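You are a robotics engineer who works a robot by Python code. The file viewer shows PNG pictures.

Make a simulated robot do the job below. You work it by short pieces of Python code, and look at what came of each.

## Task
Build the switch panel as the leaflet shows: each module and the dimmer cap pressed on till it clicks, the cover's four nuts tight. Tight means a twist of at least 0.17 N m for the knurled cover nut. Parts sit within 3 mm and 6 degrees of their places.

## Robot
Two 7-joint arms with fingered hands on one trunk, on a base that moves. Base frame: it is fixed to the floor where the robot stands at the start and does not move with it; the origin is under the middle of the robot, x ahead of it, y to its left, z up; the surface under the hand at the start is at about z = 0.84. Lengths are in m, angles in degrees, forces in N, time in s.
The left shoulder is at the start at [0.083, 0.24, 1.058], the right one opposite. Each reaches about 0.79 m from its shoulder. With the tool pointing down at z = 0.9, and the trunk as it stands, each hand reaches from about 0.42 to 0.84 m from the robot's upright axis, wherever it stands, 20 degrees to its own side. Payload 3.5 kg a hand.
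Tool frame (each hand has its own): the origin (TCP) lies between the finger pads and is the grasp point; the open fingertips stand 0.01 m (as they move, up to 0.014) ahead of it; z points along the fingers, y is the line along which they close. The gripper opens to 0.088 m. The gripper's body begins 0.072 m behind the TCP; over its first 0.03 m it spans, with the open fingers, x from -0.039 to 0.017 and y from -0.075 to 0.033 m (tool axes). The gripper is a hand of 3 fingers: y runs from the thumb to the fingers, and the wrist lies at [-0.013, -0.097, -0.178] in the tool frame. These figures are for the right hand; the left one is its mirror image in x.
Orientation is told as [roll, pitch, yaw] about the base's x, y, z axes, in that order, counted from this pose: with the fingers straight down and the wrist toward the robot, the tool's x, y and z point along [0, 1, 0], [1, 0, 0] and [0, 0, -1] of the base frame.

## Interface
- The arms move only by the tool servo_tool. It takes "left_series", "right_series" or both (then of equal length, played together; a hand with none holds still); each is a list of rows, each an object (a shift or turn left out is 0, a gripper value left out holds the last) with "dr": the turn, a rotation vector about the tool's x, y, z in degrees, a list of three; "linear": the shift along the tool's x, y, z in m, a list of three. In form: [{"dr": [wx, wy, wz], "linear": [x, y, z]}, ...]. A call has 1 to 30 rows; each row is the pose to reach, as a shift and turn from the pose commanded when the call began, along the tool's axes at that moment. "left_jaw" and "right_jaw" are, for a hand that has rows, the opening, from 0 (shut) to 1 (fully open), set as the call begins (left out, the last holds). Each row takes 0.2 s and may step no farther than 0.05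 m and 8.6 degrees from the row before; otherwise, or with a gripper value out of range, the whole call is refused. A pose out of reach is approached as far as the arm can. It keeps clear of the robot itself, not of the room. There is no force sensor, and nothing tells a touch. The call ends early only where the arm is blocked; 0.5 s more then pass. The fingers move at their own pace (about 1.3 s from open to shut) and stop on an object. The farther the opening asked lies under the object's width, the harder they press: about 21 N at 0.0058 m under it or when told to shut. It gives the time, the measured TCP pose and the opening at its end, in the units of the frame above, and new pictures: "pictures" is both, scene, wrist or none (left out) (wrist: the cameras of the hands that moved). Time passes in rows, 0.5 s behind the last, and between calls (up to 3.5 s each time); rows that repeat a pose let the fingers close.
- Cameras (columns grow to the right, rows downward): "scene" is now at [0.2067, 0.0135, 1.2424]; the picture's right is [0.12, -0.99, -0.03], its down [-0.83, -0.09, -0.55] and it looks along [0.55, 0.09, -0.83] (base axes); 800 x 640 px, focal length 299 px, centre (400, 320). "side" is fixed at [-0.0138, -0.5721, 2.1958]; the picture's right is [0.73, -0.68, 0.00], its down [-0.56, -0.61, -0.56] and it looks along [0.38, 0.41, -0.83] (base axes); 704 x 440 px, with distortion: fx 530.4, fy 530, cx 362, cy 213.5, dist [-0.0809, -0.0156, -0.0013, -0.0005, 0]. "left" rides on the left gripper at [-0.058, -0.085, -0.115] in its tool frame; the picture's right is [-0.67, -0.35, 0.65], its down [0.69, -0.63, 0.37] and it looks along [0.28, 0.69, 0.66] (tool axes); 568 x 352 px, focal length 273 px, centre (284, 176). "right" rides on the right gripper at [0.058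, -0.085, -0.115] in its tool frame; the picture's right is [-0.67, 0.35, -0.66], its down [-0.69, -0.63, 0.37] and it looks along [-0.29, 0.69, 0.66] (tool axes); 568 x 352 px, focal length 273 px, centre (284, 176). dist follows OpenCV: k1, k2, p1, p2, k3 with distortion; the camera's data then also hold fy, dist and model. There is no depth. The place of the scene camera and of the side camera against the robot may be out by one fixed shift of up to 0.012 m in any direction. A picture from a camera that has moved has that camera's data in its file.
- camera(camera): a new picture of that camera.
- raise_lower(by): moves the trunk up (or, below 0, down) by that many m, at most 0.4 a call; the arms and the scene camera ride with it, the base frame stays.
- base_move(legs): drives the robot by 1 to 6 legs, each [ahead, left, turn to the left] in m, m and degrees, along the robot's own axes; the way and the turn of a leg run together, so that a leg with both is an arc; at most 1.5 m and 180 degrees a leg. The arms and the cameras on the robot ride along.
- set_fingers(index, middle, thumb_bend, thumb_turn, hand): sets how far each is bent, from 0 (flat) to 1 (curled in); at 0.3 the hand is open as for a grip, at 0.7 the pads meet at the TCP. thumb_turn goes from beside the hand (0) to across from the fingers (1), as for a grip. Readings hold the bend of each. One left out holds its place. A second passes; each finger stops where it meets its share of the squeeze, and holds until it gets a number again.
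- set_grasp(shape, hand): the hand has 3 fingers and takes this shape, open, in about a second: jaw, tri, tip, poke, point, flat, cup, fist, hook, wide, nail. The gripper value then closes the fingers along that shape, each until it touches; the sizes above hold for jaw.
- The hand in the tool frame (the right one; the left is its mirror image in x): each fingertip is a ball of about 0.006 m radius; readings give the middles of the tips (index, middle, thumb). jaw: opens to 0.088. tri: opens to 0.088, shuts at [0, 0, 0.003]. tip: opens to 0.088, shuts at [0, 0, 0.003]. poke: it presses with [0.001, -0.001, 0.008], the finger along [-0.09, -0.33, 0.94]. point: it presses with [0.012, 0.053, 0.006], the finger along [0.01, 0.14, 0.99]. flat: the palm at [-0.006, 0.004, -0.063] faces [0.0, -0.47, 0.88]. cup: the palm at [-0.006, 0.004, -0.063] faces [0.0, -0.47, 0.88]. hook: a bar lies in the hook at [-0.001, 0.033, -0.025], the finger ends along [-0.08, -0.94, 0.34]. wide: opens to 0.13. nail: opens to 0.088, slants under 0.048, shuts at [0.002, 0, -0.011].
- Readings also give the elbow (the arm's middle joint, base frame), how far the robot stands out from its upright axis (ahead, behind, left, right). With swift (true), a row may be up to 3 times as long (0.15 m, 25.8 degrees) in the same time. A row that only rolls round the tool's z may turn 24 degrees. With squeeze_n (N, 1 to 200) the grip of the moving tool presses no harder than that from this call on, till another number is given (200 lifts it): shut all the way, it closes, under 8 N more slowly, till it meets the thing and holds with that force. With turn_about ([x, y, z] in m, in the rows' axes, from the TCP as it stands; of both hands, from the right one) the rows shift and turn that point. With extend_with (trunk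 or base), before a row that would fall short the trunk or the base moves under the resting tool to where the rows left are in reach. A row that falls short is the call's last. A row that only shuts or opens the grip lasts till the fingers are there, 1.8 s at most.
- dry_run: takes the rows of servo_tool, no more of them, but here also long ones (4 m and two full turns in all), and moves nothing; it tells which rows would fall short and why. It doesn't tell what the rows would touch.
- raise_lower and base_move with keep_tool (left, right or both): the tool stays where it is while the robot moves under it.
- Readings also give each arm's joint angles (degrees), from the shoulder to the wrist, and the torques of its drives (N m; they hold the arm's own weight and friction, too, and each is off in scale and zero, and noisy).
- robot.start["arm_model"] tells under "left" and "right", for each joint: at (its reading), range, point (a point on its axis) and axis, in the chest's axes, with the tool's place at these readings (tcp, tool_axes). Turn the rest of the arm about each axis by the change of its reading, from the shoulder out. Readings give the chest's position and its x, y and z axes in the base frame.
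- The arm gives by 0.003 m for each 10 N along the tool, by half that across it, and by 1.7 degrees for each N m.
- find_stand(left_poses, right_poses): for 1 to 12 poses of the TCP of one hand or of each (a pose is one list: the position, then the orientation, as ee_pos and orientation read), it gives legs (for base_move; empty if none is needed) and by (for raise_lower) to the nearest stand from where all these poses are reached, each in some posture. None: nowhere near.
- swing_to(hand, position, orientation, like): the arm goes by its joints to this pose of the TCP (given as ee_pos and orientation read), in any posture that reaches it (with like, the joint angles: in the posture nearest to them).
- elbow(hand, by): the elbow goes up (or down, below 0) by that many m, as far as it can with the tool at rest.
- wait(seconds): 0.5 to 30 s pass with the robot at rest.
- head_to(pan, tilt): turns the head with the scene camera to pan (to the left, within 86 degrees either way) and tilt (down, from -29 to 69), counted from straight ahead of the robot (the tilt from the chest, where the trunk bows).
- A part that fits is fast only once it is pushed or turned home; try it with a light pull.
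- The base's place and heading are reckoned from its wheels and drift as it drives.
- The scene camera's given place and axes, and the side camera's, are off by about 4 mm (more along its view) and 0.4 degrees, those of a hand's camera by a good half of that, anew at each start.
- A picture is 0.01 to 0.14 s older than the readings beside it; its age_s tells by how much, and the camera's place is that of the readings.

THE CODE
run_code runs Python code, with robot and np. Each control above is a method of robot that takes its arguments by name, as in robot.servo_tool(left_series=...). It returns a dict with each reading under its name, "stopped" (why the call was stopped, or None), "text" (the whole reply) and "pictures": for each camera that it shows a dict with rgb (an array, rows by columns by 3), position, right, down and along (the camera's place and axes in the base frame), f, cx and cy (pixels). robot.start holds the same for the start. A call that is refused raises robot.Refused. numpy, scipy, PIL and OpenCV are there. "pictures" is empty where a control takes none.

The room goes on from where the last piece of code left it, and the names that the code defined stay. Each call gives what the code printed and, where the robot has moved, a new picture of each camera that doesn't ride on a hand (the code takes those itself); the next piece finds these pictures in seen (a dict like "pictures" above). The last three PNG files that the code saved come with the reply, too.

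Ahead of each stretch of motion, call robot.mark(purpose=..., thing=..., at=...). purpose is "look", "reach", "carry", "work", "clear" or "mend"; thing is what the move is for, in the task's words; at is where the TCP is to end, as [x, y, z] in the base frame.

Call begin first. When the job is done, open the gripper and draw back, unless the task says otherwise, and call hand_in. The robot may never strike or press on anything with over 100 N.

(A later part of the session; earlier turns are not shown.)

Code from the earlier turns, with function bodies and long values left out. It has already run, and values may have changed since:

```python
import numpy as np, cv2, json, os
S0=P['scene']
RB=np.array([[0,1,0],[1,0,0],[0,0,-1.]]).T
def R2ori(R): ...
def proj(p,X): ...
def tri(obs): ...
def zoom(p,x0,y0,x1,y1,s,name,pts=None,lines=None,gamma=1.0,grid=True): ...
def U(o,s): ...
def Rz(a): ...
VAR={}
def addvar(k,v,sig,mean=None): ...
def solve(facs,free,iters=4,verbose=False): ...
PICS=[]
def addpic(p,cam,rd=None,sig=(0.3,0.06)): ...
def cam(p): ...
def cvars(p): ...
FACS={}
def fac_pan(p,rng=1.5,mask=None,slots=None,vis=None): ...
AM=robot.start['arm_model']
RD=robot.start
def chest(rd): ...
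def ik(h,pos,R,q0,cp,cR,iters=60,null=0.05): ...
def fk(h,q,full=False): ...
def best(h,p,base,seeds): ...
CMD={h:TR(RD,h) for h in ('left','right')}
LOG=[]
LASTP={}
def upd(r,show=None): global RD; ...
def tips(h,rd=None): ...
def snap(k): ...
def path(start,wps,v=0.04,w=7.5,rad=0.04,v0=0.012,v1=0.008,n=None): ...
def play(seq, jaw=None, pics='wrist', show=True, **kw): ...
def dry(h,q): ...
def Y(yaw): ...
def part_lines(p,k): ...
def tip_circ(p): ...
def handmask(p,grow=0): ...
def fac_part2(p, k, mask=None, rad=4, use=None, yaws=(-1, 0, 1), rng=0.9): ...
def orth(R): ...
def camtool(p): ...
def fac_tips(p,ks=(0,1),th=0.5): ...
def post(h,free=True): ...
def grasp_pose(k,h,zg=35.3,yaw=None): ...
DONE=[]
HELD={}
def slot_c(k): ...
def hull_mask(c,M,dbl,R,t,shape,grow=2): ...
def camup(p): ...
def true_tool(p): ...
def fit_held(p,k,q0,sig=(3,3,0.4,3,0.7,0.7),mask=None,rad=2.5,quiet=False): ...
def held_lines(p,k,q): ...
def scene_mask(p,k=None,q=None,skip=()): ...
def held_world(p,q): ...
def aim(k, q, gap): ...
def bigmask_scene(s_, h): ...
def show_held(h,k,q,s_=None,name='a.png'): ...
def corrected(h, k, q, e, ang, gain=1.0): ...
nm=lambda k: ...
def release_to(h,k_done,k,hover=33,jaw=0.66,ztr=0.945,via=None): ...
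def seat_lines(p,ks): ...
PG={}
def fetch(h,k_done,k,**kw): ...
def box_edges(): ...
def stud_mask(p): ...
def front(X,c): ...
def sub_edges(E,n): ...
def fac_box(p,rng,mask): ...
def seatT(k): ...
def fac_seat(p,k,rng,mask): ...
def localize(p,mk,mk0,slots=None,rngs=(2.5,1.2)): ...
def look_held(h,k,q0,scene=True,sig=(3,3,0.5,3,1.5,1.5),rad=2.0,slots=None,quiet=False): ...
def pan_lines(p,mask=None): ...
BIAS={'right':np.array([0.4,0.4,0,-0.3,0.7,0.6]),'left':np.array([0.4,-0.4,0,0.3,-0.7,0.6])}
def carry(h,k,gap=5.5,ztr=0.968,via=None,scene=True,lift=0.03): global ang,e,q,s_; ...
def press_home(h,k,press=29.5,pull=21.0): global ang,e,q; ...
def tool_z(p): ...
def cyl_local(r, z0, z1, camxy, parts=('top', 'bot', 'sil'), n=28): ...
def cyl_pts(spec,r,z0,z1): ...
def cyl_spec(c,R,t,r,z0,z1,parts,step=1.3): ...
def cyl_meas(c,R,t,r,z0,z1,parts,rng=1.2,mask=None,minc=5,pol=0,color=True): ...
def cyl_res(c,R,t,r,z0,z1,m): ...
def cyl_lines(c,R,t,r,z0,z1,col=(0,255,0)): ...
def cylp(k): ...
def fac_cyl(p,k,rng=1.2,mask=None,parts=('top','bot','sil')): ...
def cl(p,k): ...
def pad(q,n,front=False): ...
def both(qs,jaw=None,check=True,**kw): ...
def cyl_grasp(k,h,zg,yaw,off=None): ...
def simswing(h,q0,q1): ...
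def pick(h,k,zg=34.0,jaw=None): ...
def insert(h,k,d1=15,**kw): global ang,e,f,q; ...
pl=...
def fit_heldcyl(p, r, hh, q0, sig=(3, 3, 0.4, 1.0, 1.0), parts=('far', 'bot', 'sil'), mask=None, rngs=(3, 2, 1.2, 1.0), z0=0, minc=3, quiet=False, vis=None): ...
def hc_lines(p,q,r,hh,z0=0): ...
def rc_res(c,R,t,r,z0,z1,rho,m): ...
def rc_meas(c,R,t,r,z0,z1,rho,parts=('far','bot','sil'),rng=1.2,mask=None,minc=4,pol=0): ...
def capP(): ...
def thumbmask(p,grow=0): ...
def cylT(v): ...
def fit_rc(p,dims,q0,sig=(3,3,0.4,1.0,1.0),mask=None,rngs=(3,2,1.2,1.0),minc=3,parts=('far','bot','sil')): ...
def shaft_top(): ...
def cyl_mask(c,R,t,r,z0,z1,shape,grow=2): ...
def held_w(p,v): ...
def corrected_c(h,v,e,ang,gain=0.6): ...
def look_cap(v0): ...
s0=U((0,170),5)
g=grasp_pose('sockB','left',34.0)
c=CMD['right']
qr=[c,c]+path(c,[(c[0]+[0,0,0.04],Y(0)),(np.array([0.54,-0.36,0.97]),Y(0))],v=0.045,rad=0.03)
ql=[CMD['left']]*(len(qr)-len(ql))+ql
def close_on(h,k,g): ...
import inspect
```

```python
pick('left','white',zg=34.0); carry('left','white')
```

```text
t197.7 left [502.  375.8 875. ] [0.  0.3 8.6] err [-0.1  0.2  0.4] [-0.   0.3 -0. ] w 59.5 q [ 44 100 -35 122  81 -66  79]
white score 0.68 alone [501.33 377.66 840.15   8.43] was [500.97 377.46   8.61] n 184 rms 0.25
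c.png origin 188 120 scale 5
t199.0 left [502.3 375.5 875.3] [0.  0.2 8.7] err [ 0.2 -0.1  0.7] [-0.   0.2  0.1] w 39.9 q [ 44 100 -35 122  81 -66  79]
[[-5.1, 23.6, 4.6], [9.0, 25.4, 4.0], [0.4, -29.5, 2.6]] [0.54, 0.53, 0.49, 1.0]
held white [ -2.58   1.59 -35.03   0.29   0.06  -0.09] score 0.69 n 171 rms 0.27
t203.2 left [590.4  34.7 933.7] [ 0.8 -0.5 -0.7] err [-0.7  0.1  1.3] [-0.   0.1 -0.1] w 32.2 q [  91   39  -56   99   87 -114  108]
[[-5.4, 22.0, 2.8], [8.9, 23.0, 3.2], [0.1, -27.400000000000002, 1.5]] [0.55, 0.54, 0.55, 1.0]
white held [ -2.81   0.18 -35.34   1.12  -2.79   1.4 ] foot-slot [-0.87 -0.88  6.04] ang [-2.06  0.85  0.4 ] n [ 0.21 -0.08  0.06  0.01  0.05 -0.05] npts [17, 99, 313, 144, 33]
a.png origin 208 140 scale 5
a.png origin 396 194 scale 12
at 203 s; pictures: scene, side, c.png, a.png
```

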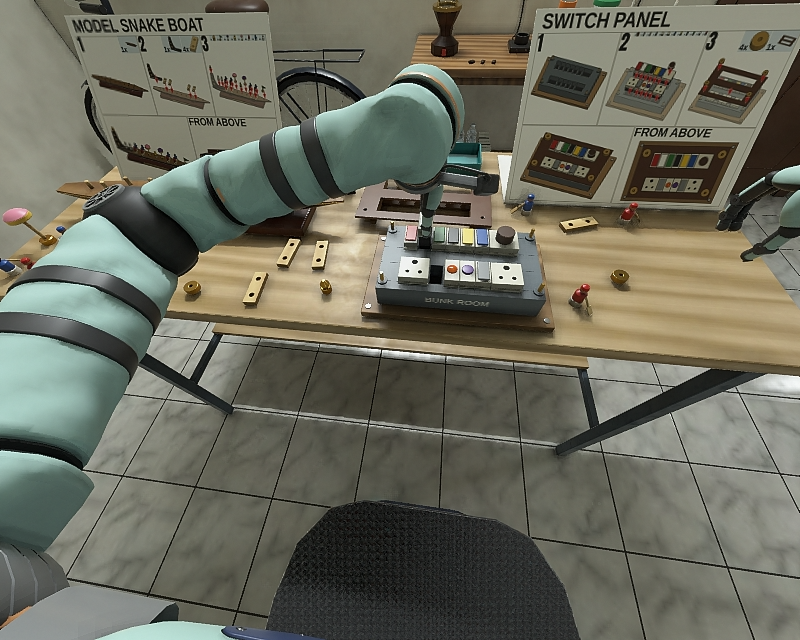

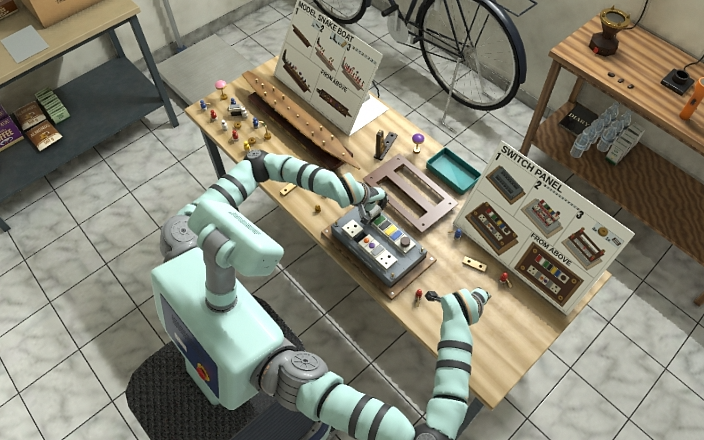

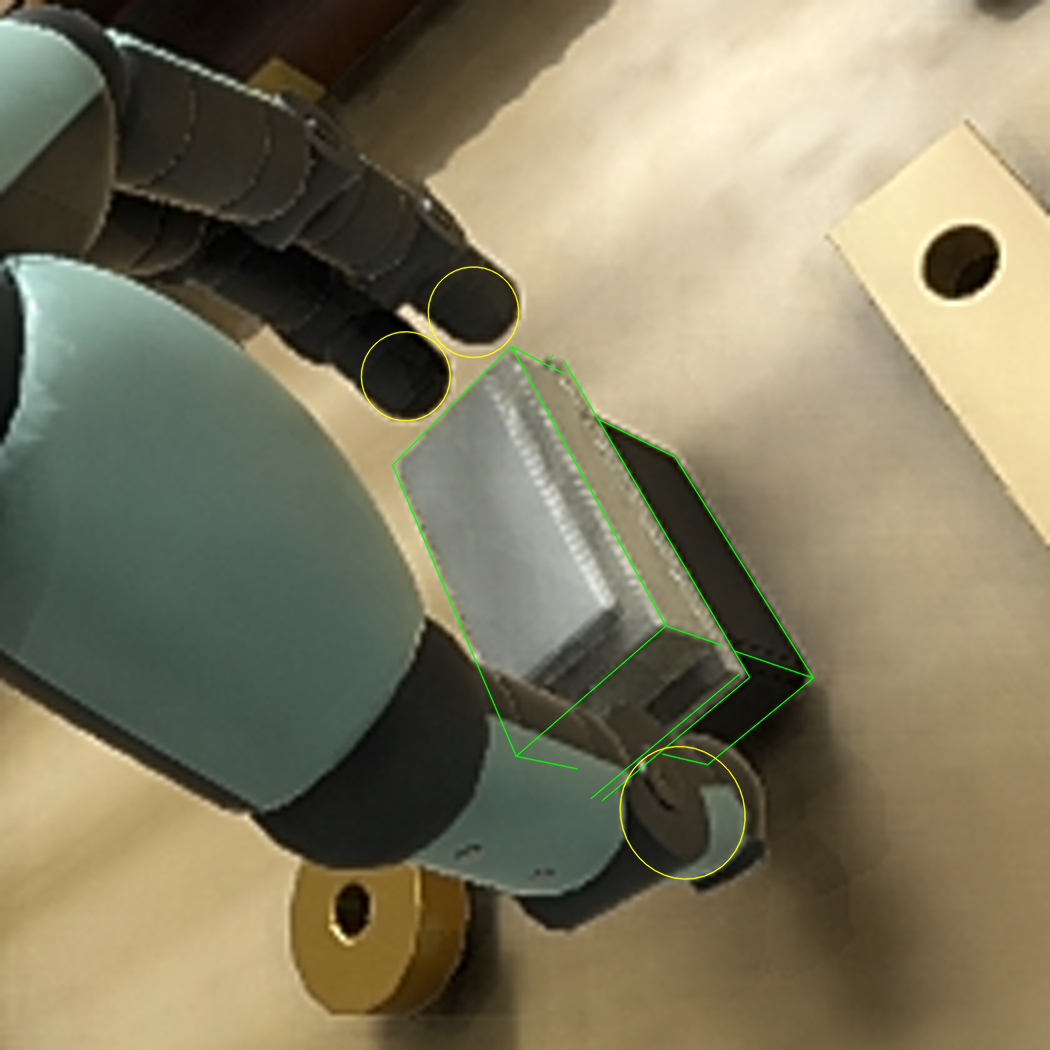

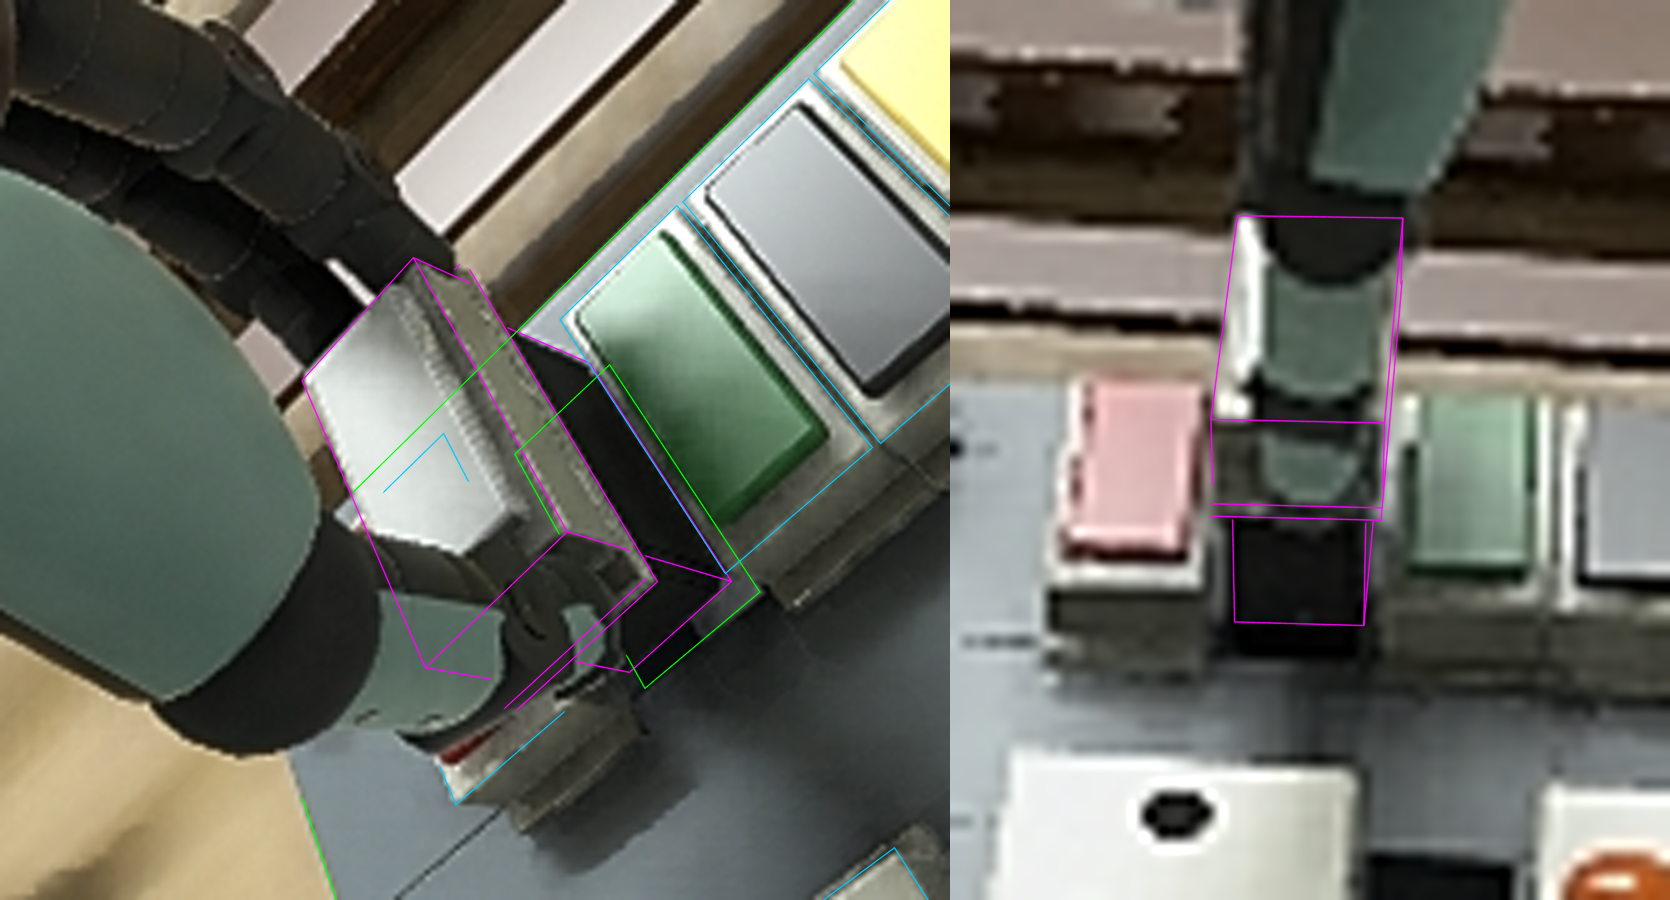

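```python
insert('left','white',press=31)
```

```text
t204.4 left [591.1  35.  911.5] [ 2.5 -1.  -0.8] err [-0.4  0.6  0.1] [0.  0.3 0.2] w 32.6 q [  89   38  -58   98   83 -114  108]
torque change [-1.1  0.8 -1.3 -0.5 -0.3 -0.5  0. ]
white held [ -2.88   0.   -35.7    0.73  -2.77   1.45] foot-slot [ -0.18   0.6  -14.78] ang [-0.46  0.27 -0.11] n [-0.14 -0.38  0.12  0.08  0.03 -0.08] npts [18, 18, 363, 58]
t206.1 left [591.1  34.4 902.9] [ 2.5 -1.  -0.9] err [-0.4 -0.  -2.5] [0.  0.3 0.1] w 32.4 q [  89   37  -58   98   82 -113  108]
[[-5.3, 20.4, 2.5], [9.1, 20.7, 2.5], [0.3, -28.2, 1.6]] torque change [ 3.8  1.2  2.3  0.5 -0.8 -0.2  0. ]
white held [ -3.06  -0.06 -35.67   0.62  -2.58   1.35] foot-slot [ -0.03  -0.13 -23.5 ] ang [-0.19  0.38 -0.25] n [ 0.08  0.29  0.22 -0.04  0.09 -0.02] npts [18, 19, 326, 35]
a.png origin 208 140 scale 5
at 206 s; pictures: scene, side, a.png
```

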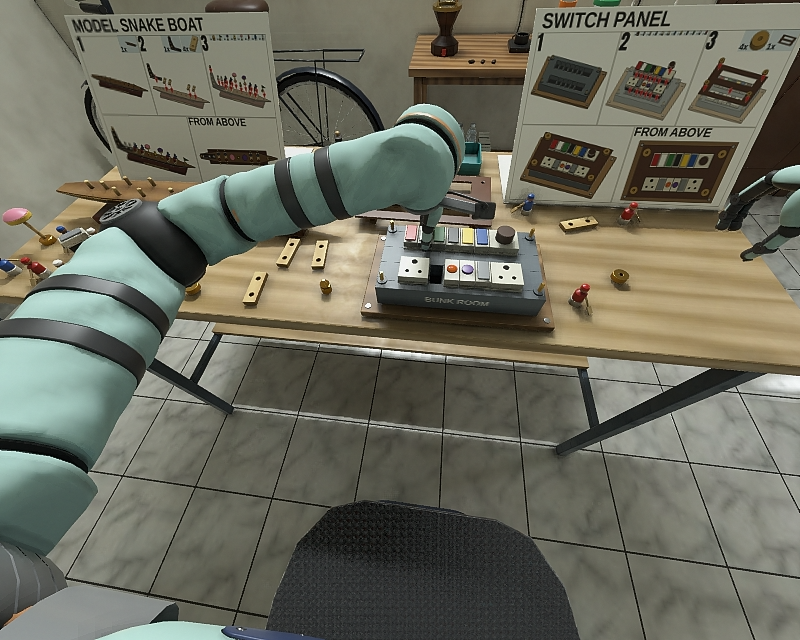

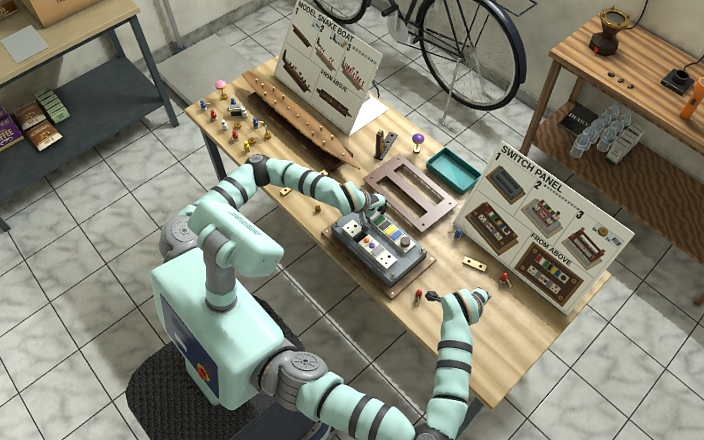

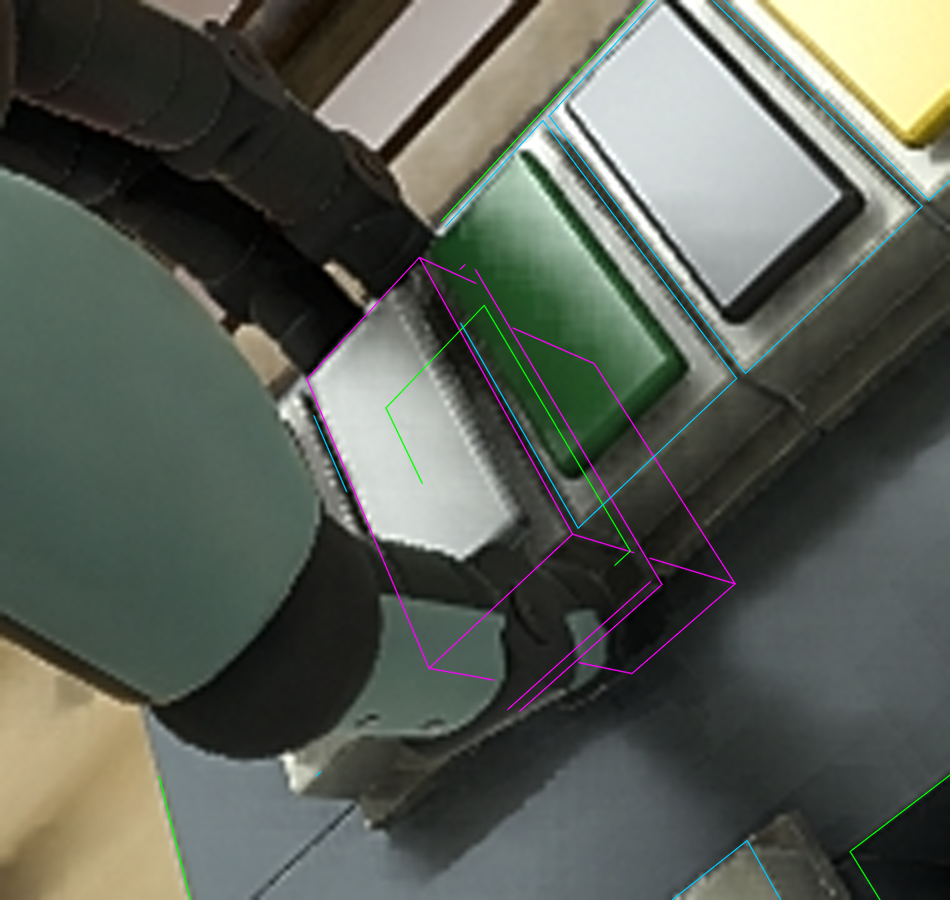

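```python
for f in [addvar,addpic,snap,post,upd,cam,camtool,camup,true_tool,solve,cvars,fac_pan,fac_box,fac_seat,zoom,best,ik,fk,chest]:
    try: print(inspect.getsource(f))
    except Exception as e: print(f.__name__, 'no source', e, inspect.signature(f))
print(len(PICS),[ (p['_id'],p.get('_cam')) for p in PICS][:5] if isinstance(PICS,list) else list(PICS)[:5])
```

```text
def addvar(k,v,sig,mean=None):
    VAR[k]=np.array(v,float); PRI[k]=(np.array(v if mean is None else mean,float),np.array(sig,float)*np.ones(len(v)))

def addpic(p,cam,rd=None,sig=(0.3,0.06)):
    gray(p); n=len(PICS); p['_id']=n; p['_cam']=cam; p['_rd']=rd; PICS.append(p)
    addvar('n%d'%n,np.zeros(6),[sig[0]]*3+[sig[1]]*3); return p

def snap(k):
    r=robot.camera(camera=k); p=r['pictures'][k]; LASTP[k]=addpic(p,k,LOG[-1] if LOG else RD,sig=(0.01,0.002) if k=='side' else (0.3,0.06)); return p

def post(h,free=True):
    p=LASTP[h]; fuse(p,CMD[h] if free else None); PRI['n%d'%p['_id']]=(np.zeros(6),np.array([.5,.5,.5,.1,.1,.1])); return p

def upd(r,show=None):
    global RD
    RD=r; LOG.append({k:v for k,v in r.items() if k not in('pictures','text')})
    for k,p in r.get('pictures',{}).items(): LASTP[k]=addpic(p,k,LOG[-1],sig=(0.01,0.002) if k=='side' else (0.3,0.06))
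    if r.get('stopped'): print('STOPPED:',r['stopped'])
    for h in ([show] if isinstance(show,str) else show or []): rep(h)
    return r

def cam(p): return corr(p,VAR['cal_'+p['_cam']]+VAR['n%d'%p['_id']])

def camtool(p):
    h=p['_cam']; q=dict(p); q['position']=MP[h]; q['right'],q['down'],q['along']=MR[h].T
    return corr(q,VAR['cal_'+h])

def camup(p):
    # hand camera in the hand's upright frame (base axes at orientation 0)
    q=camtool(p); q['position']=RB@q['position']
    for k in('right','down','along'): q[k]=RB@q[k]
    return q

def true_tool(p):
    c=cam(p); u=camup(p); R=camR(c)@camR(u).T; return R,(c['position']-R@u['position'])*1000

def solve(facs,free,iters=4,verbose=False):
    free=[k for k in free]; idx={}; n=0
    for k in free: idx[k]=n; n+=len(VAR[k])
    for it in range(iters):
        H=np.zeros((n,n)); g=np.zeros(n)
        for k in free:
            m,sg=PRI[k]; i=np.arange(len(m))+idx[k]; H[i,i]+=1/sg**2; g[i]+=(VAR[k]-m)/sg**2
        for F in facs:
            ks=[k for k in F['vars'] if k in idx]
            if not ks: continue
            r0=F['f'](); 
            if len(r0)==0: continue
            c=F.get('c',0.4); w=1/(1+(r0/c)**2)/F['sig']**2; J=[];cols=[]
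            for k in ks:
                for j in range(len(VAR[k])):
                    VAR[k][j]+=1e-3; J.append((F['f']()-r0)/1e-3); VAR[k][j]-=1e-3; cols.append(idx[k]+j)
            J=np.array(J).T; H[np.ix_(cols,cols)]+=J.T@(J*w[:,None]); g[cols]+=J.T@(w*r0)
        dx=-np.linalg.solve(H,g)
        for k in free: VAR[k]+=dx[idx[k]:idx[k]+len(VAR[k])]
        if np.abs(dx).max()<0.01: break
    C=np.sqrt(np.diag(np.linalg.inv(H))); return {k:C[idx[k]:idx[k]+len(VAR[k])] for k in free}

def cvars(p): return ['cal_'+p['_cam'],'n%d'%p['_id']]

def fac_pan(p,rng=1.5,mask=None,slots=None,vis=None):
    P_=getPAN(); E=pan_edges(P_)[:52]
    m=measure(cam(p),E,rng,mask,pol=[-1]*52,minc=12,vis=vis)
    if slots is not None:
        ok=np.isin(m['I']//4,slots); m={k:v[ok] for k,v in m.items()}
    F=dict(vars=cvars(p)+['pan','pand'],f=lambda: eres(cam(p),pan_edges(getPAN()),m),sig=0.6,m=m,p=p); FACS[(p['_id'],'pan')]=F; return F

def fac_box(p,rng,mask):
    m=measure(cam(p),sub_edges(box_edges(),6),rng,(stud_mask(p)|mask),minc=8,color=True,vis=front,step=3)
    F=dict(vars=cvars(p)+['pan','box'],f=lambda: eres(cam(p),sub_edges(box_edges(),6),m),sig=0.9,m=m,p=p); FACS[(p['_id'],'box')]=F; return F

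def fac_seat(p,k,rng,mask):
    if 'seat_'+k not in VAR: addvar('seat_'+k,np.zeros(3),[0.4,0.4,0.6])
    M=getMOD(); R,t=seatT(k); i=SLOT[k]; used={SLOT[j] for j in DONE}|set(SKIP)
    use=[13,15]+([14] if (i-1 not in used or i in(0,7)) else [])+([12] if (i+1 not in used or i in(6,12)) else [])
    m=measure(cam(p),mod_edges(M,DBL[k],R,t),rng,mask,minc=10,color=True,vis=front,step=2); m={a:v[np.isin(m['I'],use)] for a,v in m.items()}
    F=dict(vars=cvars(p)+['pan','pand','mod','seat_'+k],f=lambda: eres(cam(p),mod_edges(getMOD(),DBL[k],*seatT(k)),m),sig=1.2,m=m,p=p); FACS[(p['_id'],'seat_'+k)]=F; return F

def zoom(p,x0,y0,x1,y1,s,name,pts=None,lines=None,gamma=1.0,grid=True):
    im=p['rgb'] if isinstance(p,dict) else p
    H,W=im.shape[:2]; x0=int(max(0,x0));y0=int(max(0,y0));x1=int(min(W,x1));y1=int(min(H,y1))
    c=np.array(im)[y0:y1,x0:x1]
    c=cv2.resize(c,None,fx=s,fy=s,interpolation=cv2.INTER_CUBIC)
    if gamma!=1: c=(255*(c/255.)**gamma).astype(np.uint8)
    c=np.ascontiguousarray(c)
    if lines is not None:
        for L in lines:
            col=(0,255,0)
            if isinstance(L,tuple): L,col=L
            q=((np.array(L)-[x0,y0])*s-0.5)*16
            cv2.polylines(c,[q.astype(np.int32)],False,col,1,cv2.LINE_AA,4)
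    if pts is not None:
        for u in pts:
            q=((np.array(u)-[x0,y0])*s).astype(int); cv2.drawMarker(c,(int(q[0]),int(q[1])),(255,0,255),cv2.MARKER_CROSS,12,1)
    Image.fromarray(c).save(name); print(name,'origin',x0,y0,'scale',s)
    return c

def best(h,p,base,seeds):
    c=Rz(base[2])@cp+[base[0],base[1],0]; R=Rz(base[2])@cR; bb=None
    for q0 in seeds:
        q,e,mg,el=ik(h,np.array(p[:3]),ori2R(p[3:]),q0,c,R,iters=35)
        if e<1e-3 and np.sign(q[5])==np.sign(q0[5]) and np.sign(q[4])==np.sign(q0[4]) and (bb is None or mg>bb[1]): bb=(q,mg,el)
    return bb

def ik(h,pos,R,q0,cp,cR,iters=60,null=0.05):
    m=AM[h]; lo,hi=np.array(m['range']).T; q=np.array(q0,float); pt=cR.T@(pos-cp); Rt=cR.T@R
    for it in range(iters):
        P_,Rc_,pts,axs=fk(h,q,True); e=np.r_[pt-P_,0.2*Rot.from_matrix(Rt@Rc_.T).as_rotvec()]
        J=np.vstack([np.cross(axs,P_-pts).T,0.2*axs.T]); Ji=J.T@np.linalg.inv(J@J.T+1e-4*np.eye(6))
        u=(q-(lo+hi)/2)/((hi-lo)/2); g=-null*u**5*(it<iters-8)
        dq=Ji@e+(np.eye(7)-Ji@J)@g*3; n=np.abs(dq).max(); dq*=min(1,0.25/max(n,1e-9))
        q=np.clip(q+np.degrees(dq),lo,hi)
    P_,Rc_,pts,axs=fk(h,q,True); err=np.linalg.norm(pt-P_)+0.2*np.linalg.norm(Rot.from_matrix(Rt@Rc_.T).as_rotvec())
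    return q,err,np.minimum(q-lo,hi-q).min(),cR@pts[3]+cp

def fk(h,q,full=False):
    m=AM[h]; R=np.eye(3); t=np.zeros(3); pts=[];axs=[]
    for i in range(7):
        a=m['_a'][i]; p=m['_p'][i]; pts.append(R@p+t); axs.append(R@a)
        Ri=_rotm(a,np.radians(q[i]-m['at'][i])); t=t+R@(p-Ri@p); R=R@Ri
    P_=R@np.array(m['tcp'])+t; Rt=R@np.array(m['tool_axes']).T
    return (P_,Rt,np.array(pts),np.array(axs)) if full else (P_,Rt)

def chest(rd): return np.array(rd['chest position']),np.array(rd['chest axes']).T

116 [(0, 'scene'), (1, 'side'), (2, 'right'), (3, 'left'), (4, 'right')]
at 206 s; pictures: none, as the robot has not moved
```

```python
sc=[p for p in PICS if p['_cam']=='scene']; print([p['_id'] for p in sc])
s=snap('side'); 
zoom(s,185,60,305,160,9,'a.png',lines=part_lines(s,'greyL'))
s0=PICS[0]; zoom(s0,0,190,200,310,7,'b.png',lines=part_lines(s0,'greyL'))
# left wrist pictures that may show it
for p in PICS:
    if p['_cam']=='left':
        u=proj(cam(p),np.array([[0.562,0.709,0.86]]))[0]
        print(p['_id'],u.round(0),np.round(p['position'],3))
```

```text
[0, 5, 8, 11, 16, 18, 20, 23, 27, 34, 41, 48, 55, 62, 66, 70, 78, 90, 91, 98, 106, 113]
a.png origin 185 60 scale 9
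b.png origin 0 190 scale 7
3 [226. 305.] [0.313 0.308 1.228]
82 [106. 545.] [0.492 0.315 1.032]
83 [105. 546.] [0.493 0.314 1.031]
84 [ 50. 571.] [0.493 0.316 0.991]
85 [ 46. 575.] [0.494 0.316 0.989]
86 [ 47. 573.] [0.493 0.316 0.99 ]
87 [198. 451.] [0.469 0.298 1.146]
88 [184. 360.] [0.396 0.281 1.145]
89 [ -2. 584.] [ 0.502 -0.155  1.053]
92 [-19. 593.] [ 0.501 -0.156  1.024]
93 [-28. 597.] [ 0.503 -0.157  1.015]
95 [173. 390.] [0.514 0.43  1.025]
103 [133. 395.] [0.515 0.43  0.99 ]
104 [133. 395.] [0.515 0.43  0.99 ]
105 [ 33. 494.] [ 0.427 -0.014  1.044]
107 [ 24. 500.] [ 0.431 -0.015  1.025]
108 [ 16. 504.] [ 0.431 -0.016  1.015]
109 [121. 325.] [0.428 0.305 1.024]
110 [ 90. 328.] [0.427 0.304 0.99 ]
111 [ 90. 328.] [0.428 0.304 0.99 ]
112 [ 11. 570.] [ 0.503 -0.026  1.046]
114 [  9. 574.] [ 0.502 -0.028  1.023]
115 [  1. 578.] [ 0.503 -0.029  1.015]
at 206 s; pictures: a.png, b.png
```

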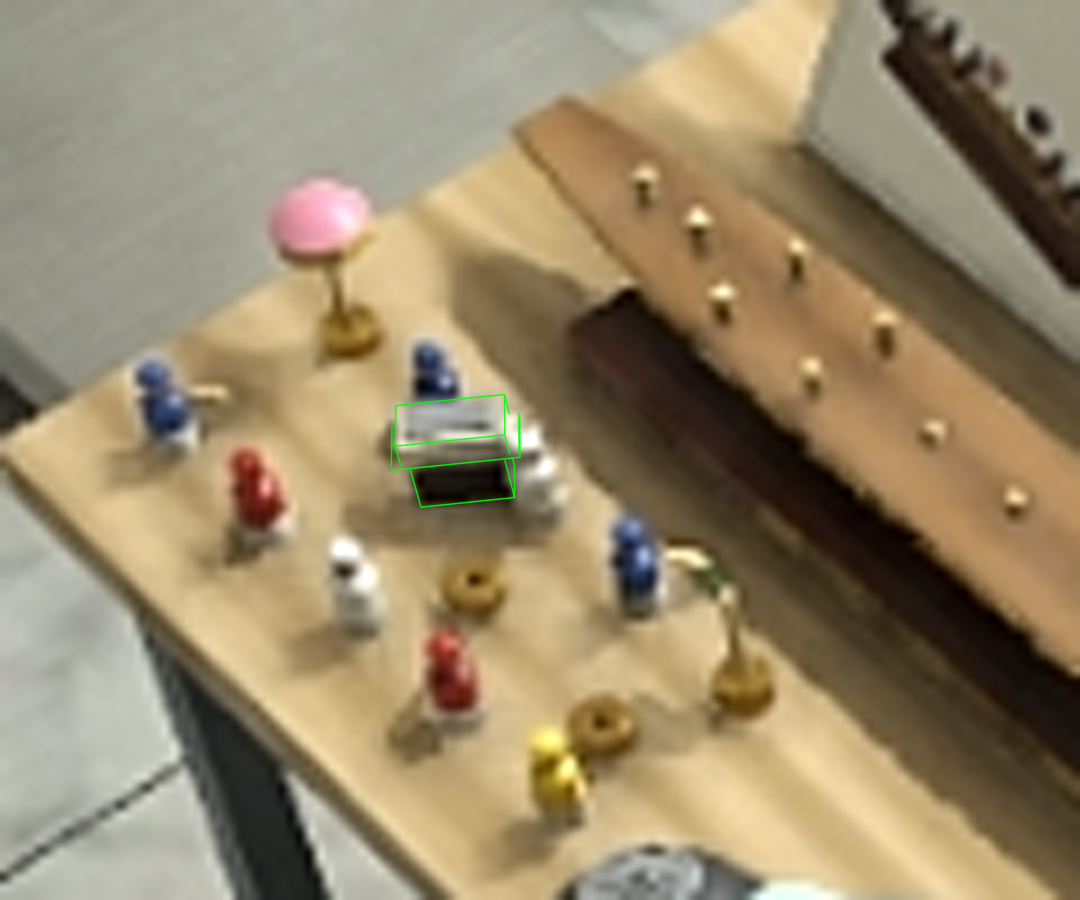

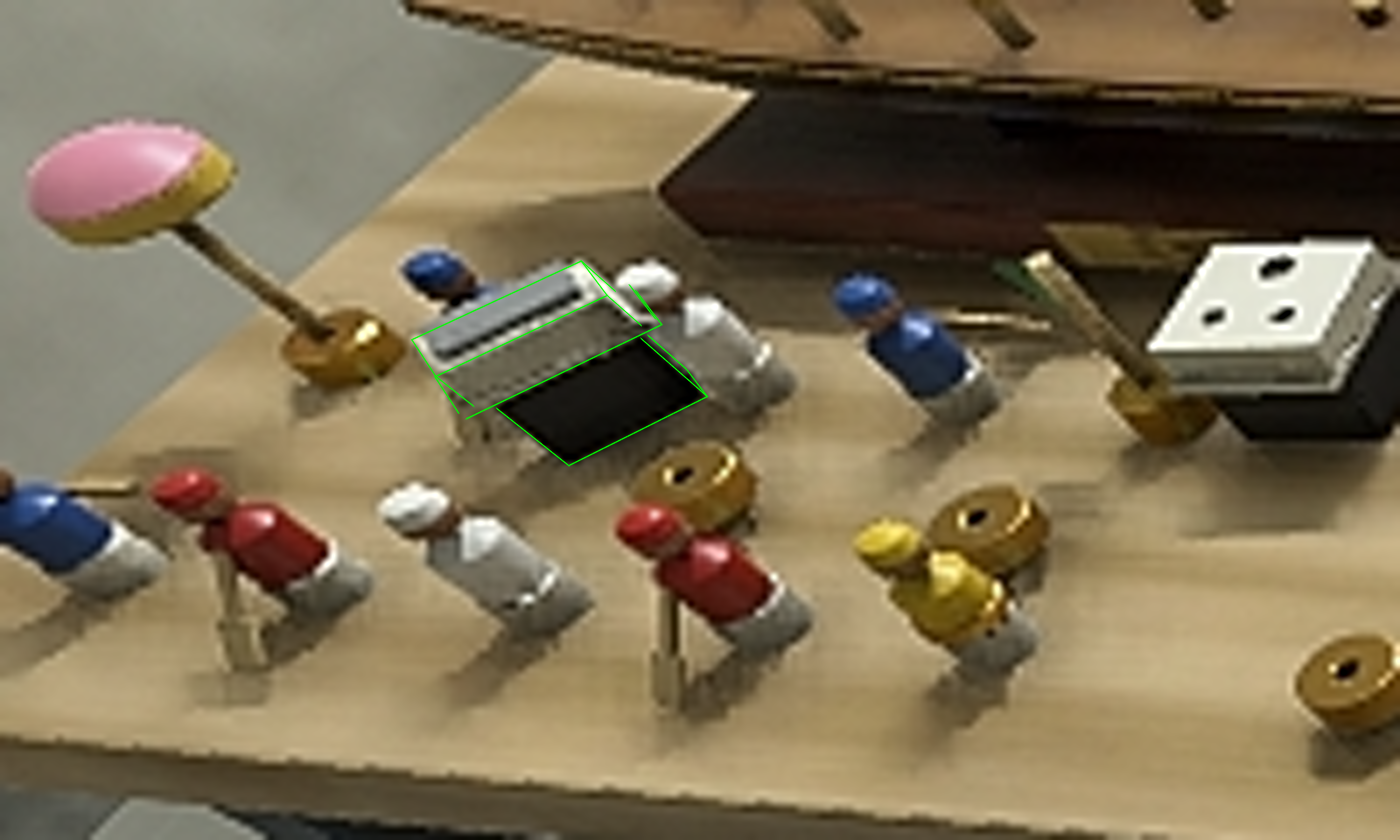

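```python
A=lambda x,y:(185+x/9,60+y/9); B=lambda x,y:(x/7,190+y/7)
pr={'blueL':((153,375),(-12,482)),'red1':((246,463),(186,490)),'white1':((344,552),(415,508)),'red2':((444,645),(650,528)),'yellow':((549,744),(888,543)),
'blueB':((428,357),(436,272)),'white2':((527,435),(645,283)),'blueR':((628,531),(863,295)),'umb':((321,215),(128,175)),'flagtop':((728,595),(1038,262)),'nut3':((476,580),(685,473)),'nut2':((601,718),(978,517))}
FIG={}
for k,(a,b) in pr.items():
    r=tri([cam(s),cam(s0)],[A(*a),B(*b)]) if len(inspect.signature(tri).parameters)>=2 else tri([(cam(s),A(*a)),(cam(s0),B(*b))])
    print(k,r); FIG[k]=r
```

```text
blueL (array([0.4947, 0.8167, 0.8706]), [array([ 0.3, -0.1]), array([-0.7,  0.4])])
red1 (array([0.4908, 0.7421, 0.8791]), [array([ 0.2, -0. ]), array([-0.3,  0.2])])
white1 (array([0.4921, 0.678 , 0.8778]), [array([ 0.1, -0. ]), array([-0.1,  0.1])])
red2 (array([0.4932, 0.6143, 0.8757]), [array([ 0., -0.]), array([-0.1,  0. ])])
yellow (array([0.492 , 0.5448, 0.8786]), [array([0., 0.]), array([-0.1,  0. ])])
blueB (array([0.5754, 0.7415, 0.8787]), [array([ 0.1, -0. ]), array([-0.3,  0.1])])
white2 (array([0.58  , 0.6828, 0.8755]), [array([0., 0.]), array([-0.1,  0. ])])
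blueR (array([0.5769, 0.611 , 0.8792]), [array([0.1, 0. ]), array([-0.3,  0.1])])
umb (array([0.5791, 0.8123, 0.9032]), [array([ 0.1, -0. ]), array([-0.3,  0.1])])
flagtop (array([0.5772, 0.5456, 0.8947]), [array([-0.1, -0. ]), array([ 0.1, -0. ])])
nut3 (array([0.5293, 0.6514, 0.8558]), [array([ 0.1, -0. ]), array([-0.1,  0. ])])
nut2 (array([0.5241, 0.5634, 0.8529]), [array([0.1, 0. ]), array([-0.2,  0.1])])
at 206 s; pictures: none, as the robot has not moved
```

```python
cp,cR=chest(RD)
print(np.array(AM['left']['range']).T, np.array(AM['right']['range']).T)
qL=np.array(RD['left_joint angles']); qR=np.array(RD['right_joint angles'])
seedsL=[qL,np.array([44,100,-35,122,81,-66,79.])]; seedsR=[qR,np.array([88,38,-58,98,82,-113,108.])]
def yawrange(h,pos,base,mgmin=3):
    c=Rz(base[2])@cp+[base[0],base[1],0]; R=Rz(base[2])@cR; out=[]
    y0=-30 if h=='left' else 30
    b=best(h,list(pos)+[0,0,y0],base,seedsL if h=='left' else seedsR)
    if b is None:
        y0*=2; b=best(h,list(pos)+[0,0,y0],base,seedsL if h=='left' else seedsR)
        if b is None: return None
    for sg in(-1,1):
        q=b[0]; y=y0
        while abs(y)<200:
            q2,e,mg,el=ik(h,np.array(pos),Y(y+sg*10),q,c,R,iters=20)
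            if e>1e-3: break
            q=q2; y+=sg*10
        out.append(y)
    return out
for base in [(0.05,0.15,0),(0.05,0.12,0),(0.08,0.12,0),(0.03,0.15,0),(0.05,0.08,8),(0.05,0.0,15),(0,0,0)]:
    o=[]
    for h,p in [('left',[.562,.709,.875,0,0,-35]),('left',[.562,.709,.96,0,0,-35]),('left',[.5145,.011,.903,0,0,0]),('left',[.5145,.011,.96,0,0,0]),('left',[.752,.187,.856,-15,0,0]),('left',[.5516,.118,.94,-15,0,0]),('right',[.752,-.092,.856,15,0,0]),('right',[.5516,-.16,.94,15,0,0]),('left',[.529,.652,.85,0,0,0]),('right',[.577,-.294,.85,0,0,0])]:
        b=best(h,p,base,seedsL if h=='left' else seedsR); o.append(None if b is None else round(b[1]))
    print(base,o)
    print('   L',[yawrange('left',p,base) for p in [(.495,.095,.905),(.609,.095,.905),(.495,-.137,.905),(.609,-.137,.905)]],'R',[yawrange('right',p,base) for p in [(.495,-.137,.905),(.609,-.137,.905),(.495,.095,.905),(.482,.433,.85)]])
```

```text
[[ -66.  -23. -147.    2. -164. -164. -172.]
 [ 170.  147.  147.  144.  164.  164.  172.]] [[ -66.  -23. -147.    2. -164. -164. -172.]
 [ 170.  147.  147.  144.  164.  164.  172.]]
(0.05, 0.15, 0) [27, 24, 32, 35, 54, 29, 71, 22, 33, 38]
   L [[-160, 60], [-140, 70], [-110, 10], [-50, -30]] R [[-50, 120], [-80, 110], [-80, 150], [0, 120]]
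(0.05, 0.12, 0) [27, 25, 31, 34, 58, 25, 70, 19, 33, 34]
   L [[-160, 70], [-150, 70], [-130, 30], [-70, -10]] R [[-50, 120], [-80, 120], [-70, 160], [20, 100]]
(0.08, 0.12, 0) [12, 3, 25, 29, 61, 19, 60, 14, 28, 27]
   L [[-170, 70], [-150, 70], [-140, 30], [-90, 10]] R [[20, 130], [-70, 120], [-70, 160], [10, 110]]
(0.03, 0.15, 0) [31, 28, 36, 39, 51, 33, 63, 26, 38, 42]
   L [[-160, 60], [-130, 70], [-110, 0], None] R [[-50, 120], [-90, 110], [-80, 150], [0, 110]]
(0.05, 0.08, 8) [28, 24, 38, 40, 49, 29, 59, 12, 54, 24]
   L [[-150, 70], [-130, 70], [-120, 30], [-70, -10]] R [[30, 130], [-60, 120], [-70, 160], [20, 100]]
(0.05, 0.0, 15) [None, None, 37, 38, 43, 31, 52, 4, 55, 12]
   L [[-140, 80], [-120, 80], [-140, 50], [-80, 20]] R [[50, 140], [-50, 130], [-60, 170], None]
(0, 0, 0) [None, None, 31, 32, 51, 27, 47, 26, 41, 34]
   L [[-140, 80], [-140, 80], [-150, 60], [-90, 30]] R [[-50, 140], [-80, 140], [-60, 160], None]
at 206 s; pictures: none, as the robot has not moved
```

```python
a=np.array([l['robot x, y, heading'] for l in LOG if 'robot x, y, heading' in l]); print(a[::4].tolist()); print(a.mean(0),a.std(0))
DB=np.array([0.045,0.135,0])
c=CMD['left']; g=grasp_pose('greyL','left'); hv=(np.r_[g[0][:2],0.935]-DB,g[1])
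qq=[c,c]+path(c,[(np.r_[c[0][:2],0.96],Y(0)),(np.r_[hv[0][:2],0.96],g[1]),hv],v=0.045,rad=0.03,v0=0.012,v1=0.008); print(len(qq),dry('left',qq),hv[0])
```

```text
[[0.0015, -0.0018, -0.1], [0.0015, -0.0018, -0.1], [0.0015, -0.0018, -0.1], [0.0015, -0.0018, -0.1], [0.0015, -0.0018, -0.1], [0.0015, -0.0018, -0.1], [0.0015, -0.0018, -0.1], [0.0015, -0.0018, -0.1], [0.0015, -0.0018, -0.1], [0.0015, -0.0018, -0.1], [0.0015, -0.0018, -0.1], [0.0015, -0.0018, -0.1], [0.0015, -0.0018, -0.1], [0.0015, -0.0018, -0.1], [0.0015, -0.0018, -0.1], [0.0015, -0.0018, -0.1], [0.0015, -0.0018, -0.1], [0.0015, -0.0018, -0.1], [0.0015, -0.0018, -0.1], [0.0015, -0.0018, -0.1], [0.0015, -0.0018, -0.1], [0.0015, -0.0018, -0.1]]
[ 0.0015 -0.0018 -0.1   ] [0. 0. 0.]
19 every row is in reach
left fingertips at the last pose, as now bent (base frame): [[0.531, 0.556, 0.932], [0.539, 0.567, 0.932], [0.494, 0.588, 0.933]] [0.5167 0.572  0.935 ]
at 206 s; pictures: scene, side
```

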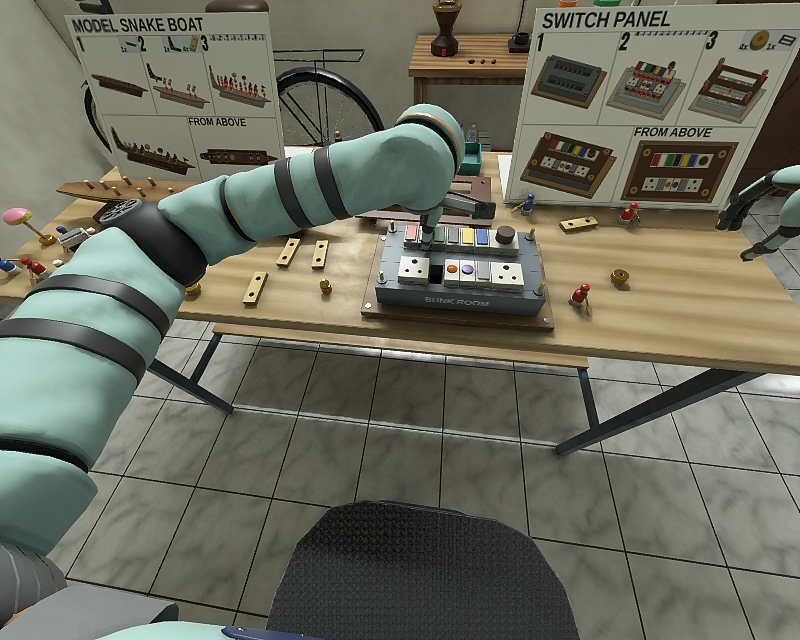

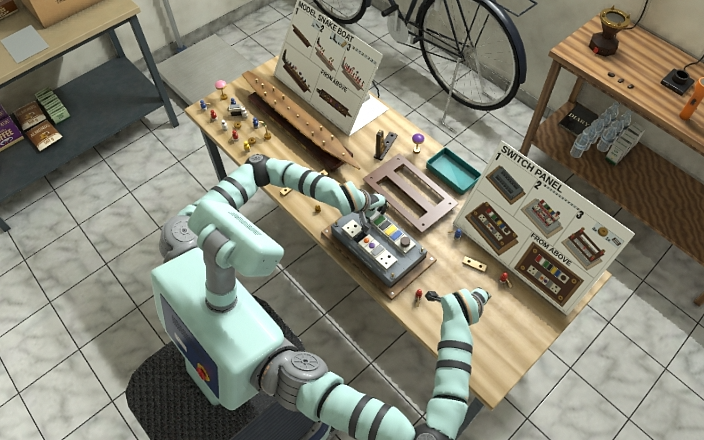

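```python
robot.mark(purpose='reach',thing=nm('greyL'),at=list(g[0]))
play({'left':qq},jaw=0.62); DONE.append('white'); pA=post('left'); sA=snap('scene'); RDA=dict(RD)
r=upd(robot.base_move(legs=[[0.045,0.135,0]])); print(r['text']); sB=LASTP['scene']; RDB=dict(RD)
pB=snap('left')
zoom(pA,0,0,568,352,2,'a.png'); zoom(pB,0,0,568,352,3,'b.png')
```

```text
t211.7 left [516.2 571.7 935.2] [ -0.2   0.  -35.3] err [-0.5 -0.3  0.2] [-0.2  0.1 -0.1] w 54.8 q [ 36  85   0  63 136 -99 -20]
t: 213.6
left_ee_pos: [0.5654, 0.7079, 0.9352]
left_orientation: [-0.2, 0.0, -35.3]
left_width: 0.0548
left_shape: jaw
left_bend: [0.45, 0.45, 0.45, 0.99]
left_fingertips: [[-0.0049, 0.0332, 0.0024], [0.009, 0.0335, 0.0031], [0.0001, -0.0339, 0.0035]]
left_joint angles: [36.3, 84.6, -0.3, 62.7, 135.7, -98.9, -20.4]
left_joint torques: [5.86, 13.44, 4.28, 0.9, 0.15, 0.39, 0.11]
left_elbow: [0.2328, 0.664, 1.0429]
right_ee_pos: [0.585, -0.2217, 0.9699]
right_orientation: [0.0, -0.1, -0.2]
right_width: 0.0409
right_shape: jaw
right_bend: [0.51, 0.51, 0.54, 1.0]
right_fingertips: [[0.006, 0.0272, 0.0026], [-0.0087, 0.0272, 0.0024], [0.0002, -0.0272, 0.002]]
right_joint angles: [70.1, 98.2, -45.3, 113.3, 100.9, -74.8, 62.5]
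right_joint torques: [6.83, 7.25, 5.11, -1.33, -0.22, 0.15, 0.04]
right_elbow: [0.239, -0.3836, 1.1283]
trunk travel left (down, up): [-0.149, 0.306]
robot x, y, heading: [0.0434, 0.1399, -0.2]
stands out: [0.595, 0.257, 0.692, 0.589]
chest position: [0.0931, 0.1381, 1.065]
chest axes: [[0.9691, -0.0015, -0.2468], [0.0014, 1.0, -0.0005], [0.2468, 0.0001, 0.9691]]
head pan, tilt: [7.2, 42.3]
a.png origin 0 0 scale 2
b.png origin 0 0 scale 3
at 214 s; pictures: scene, side, a.png, b.png
```

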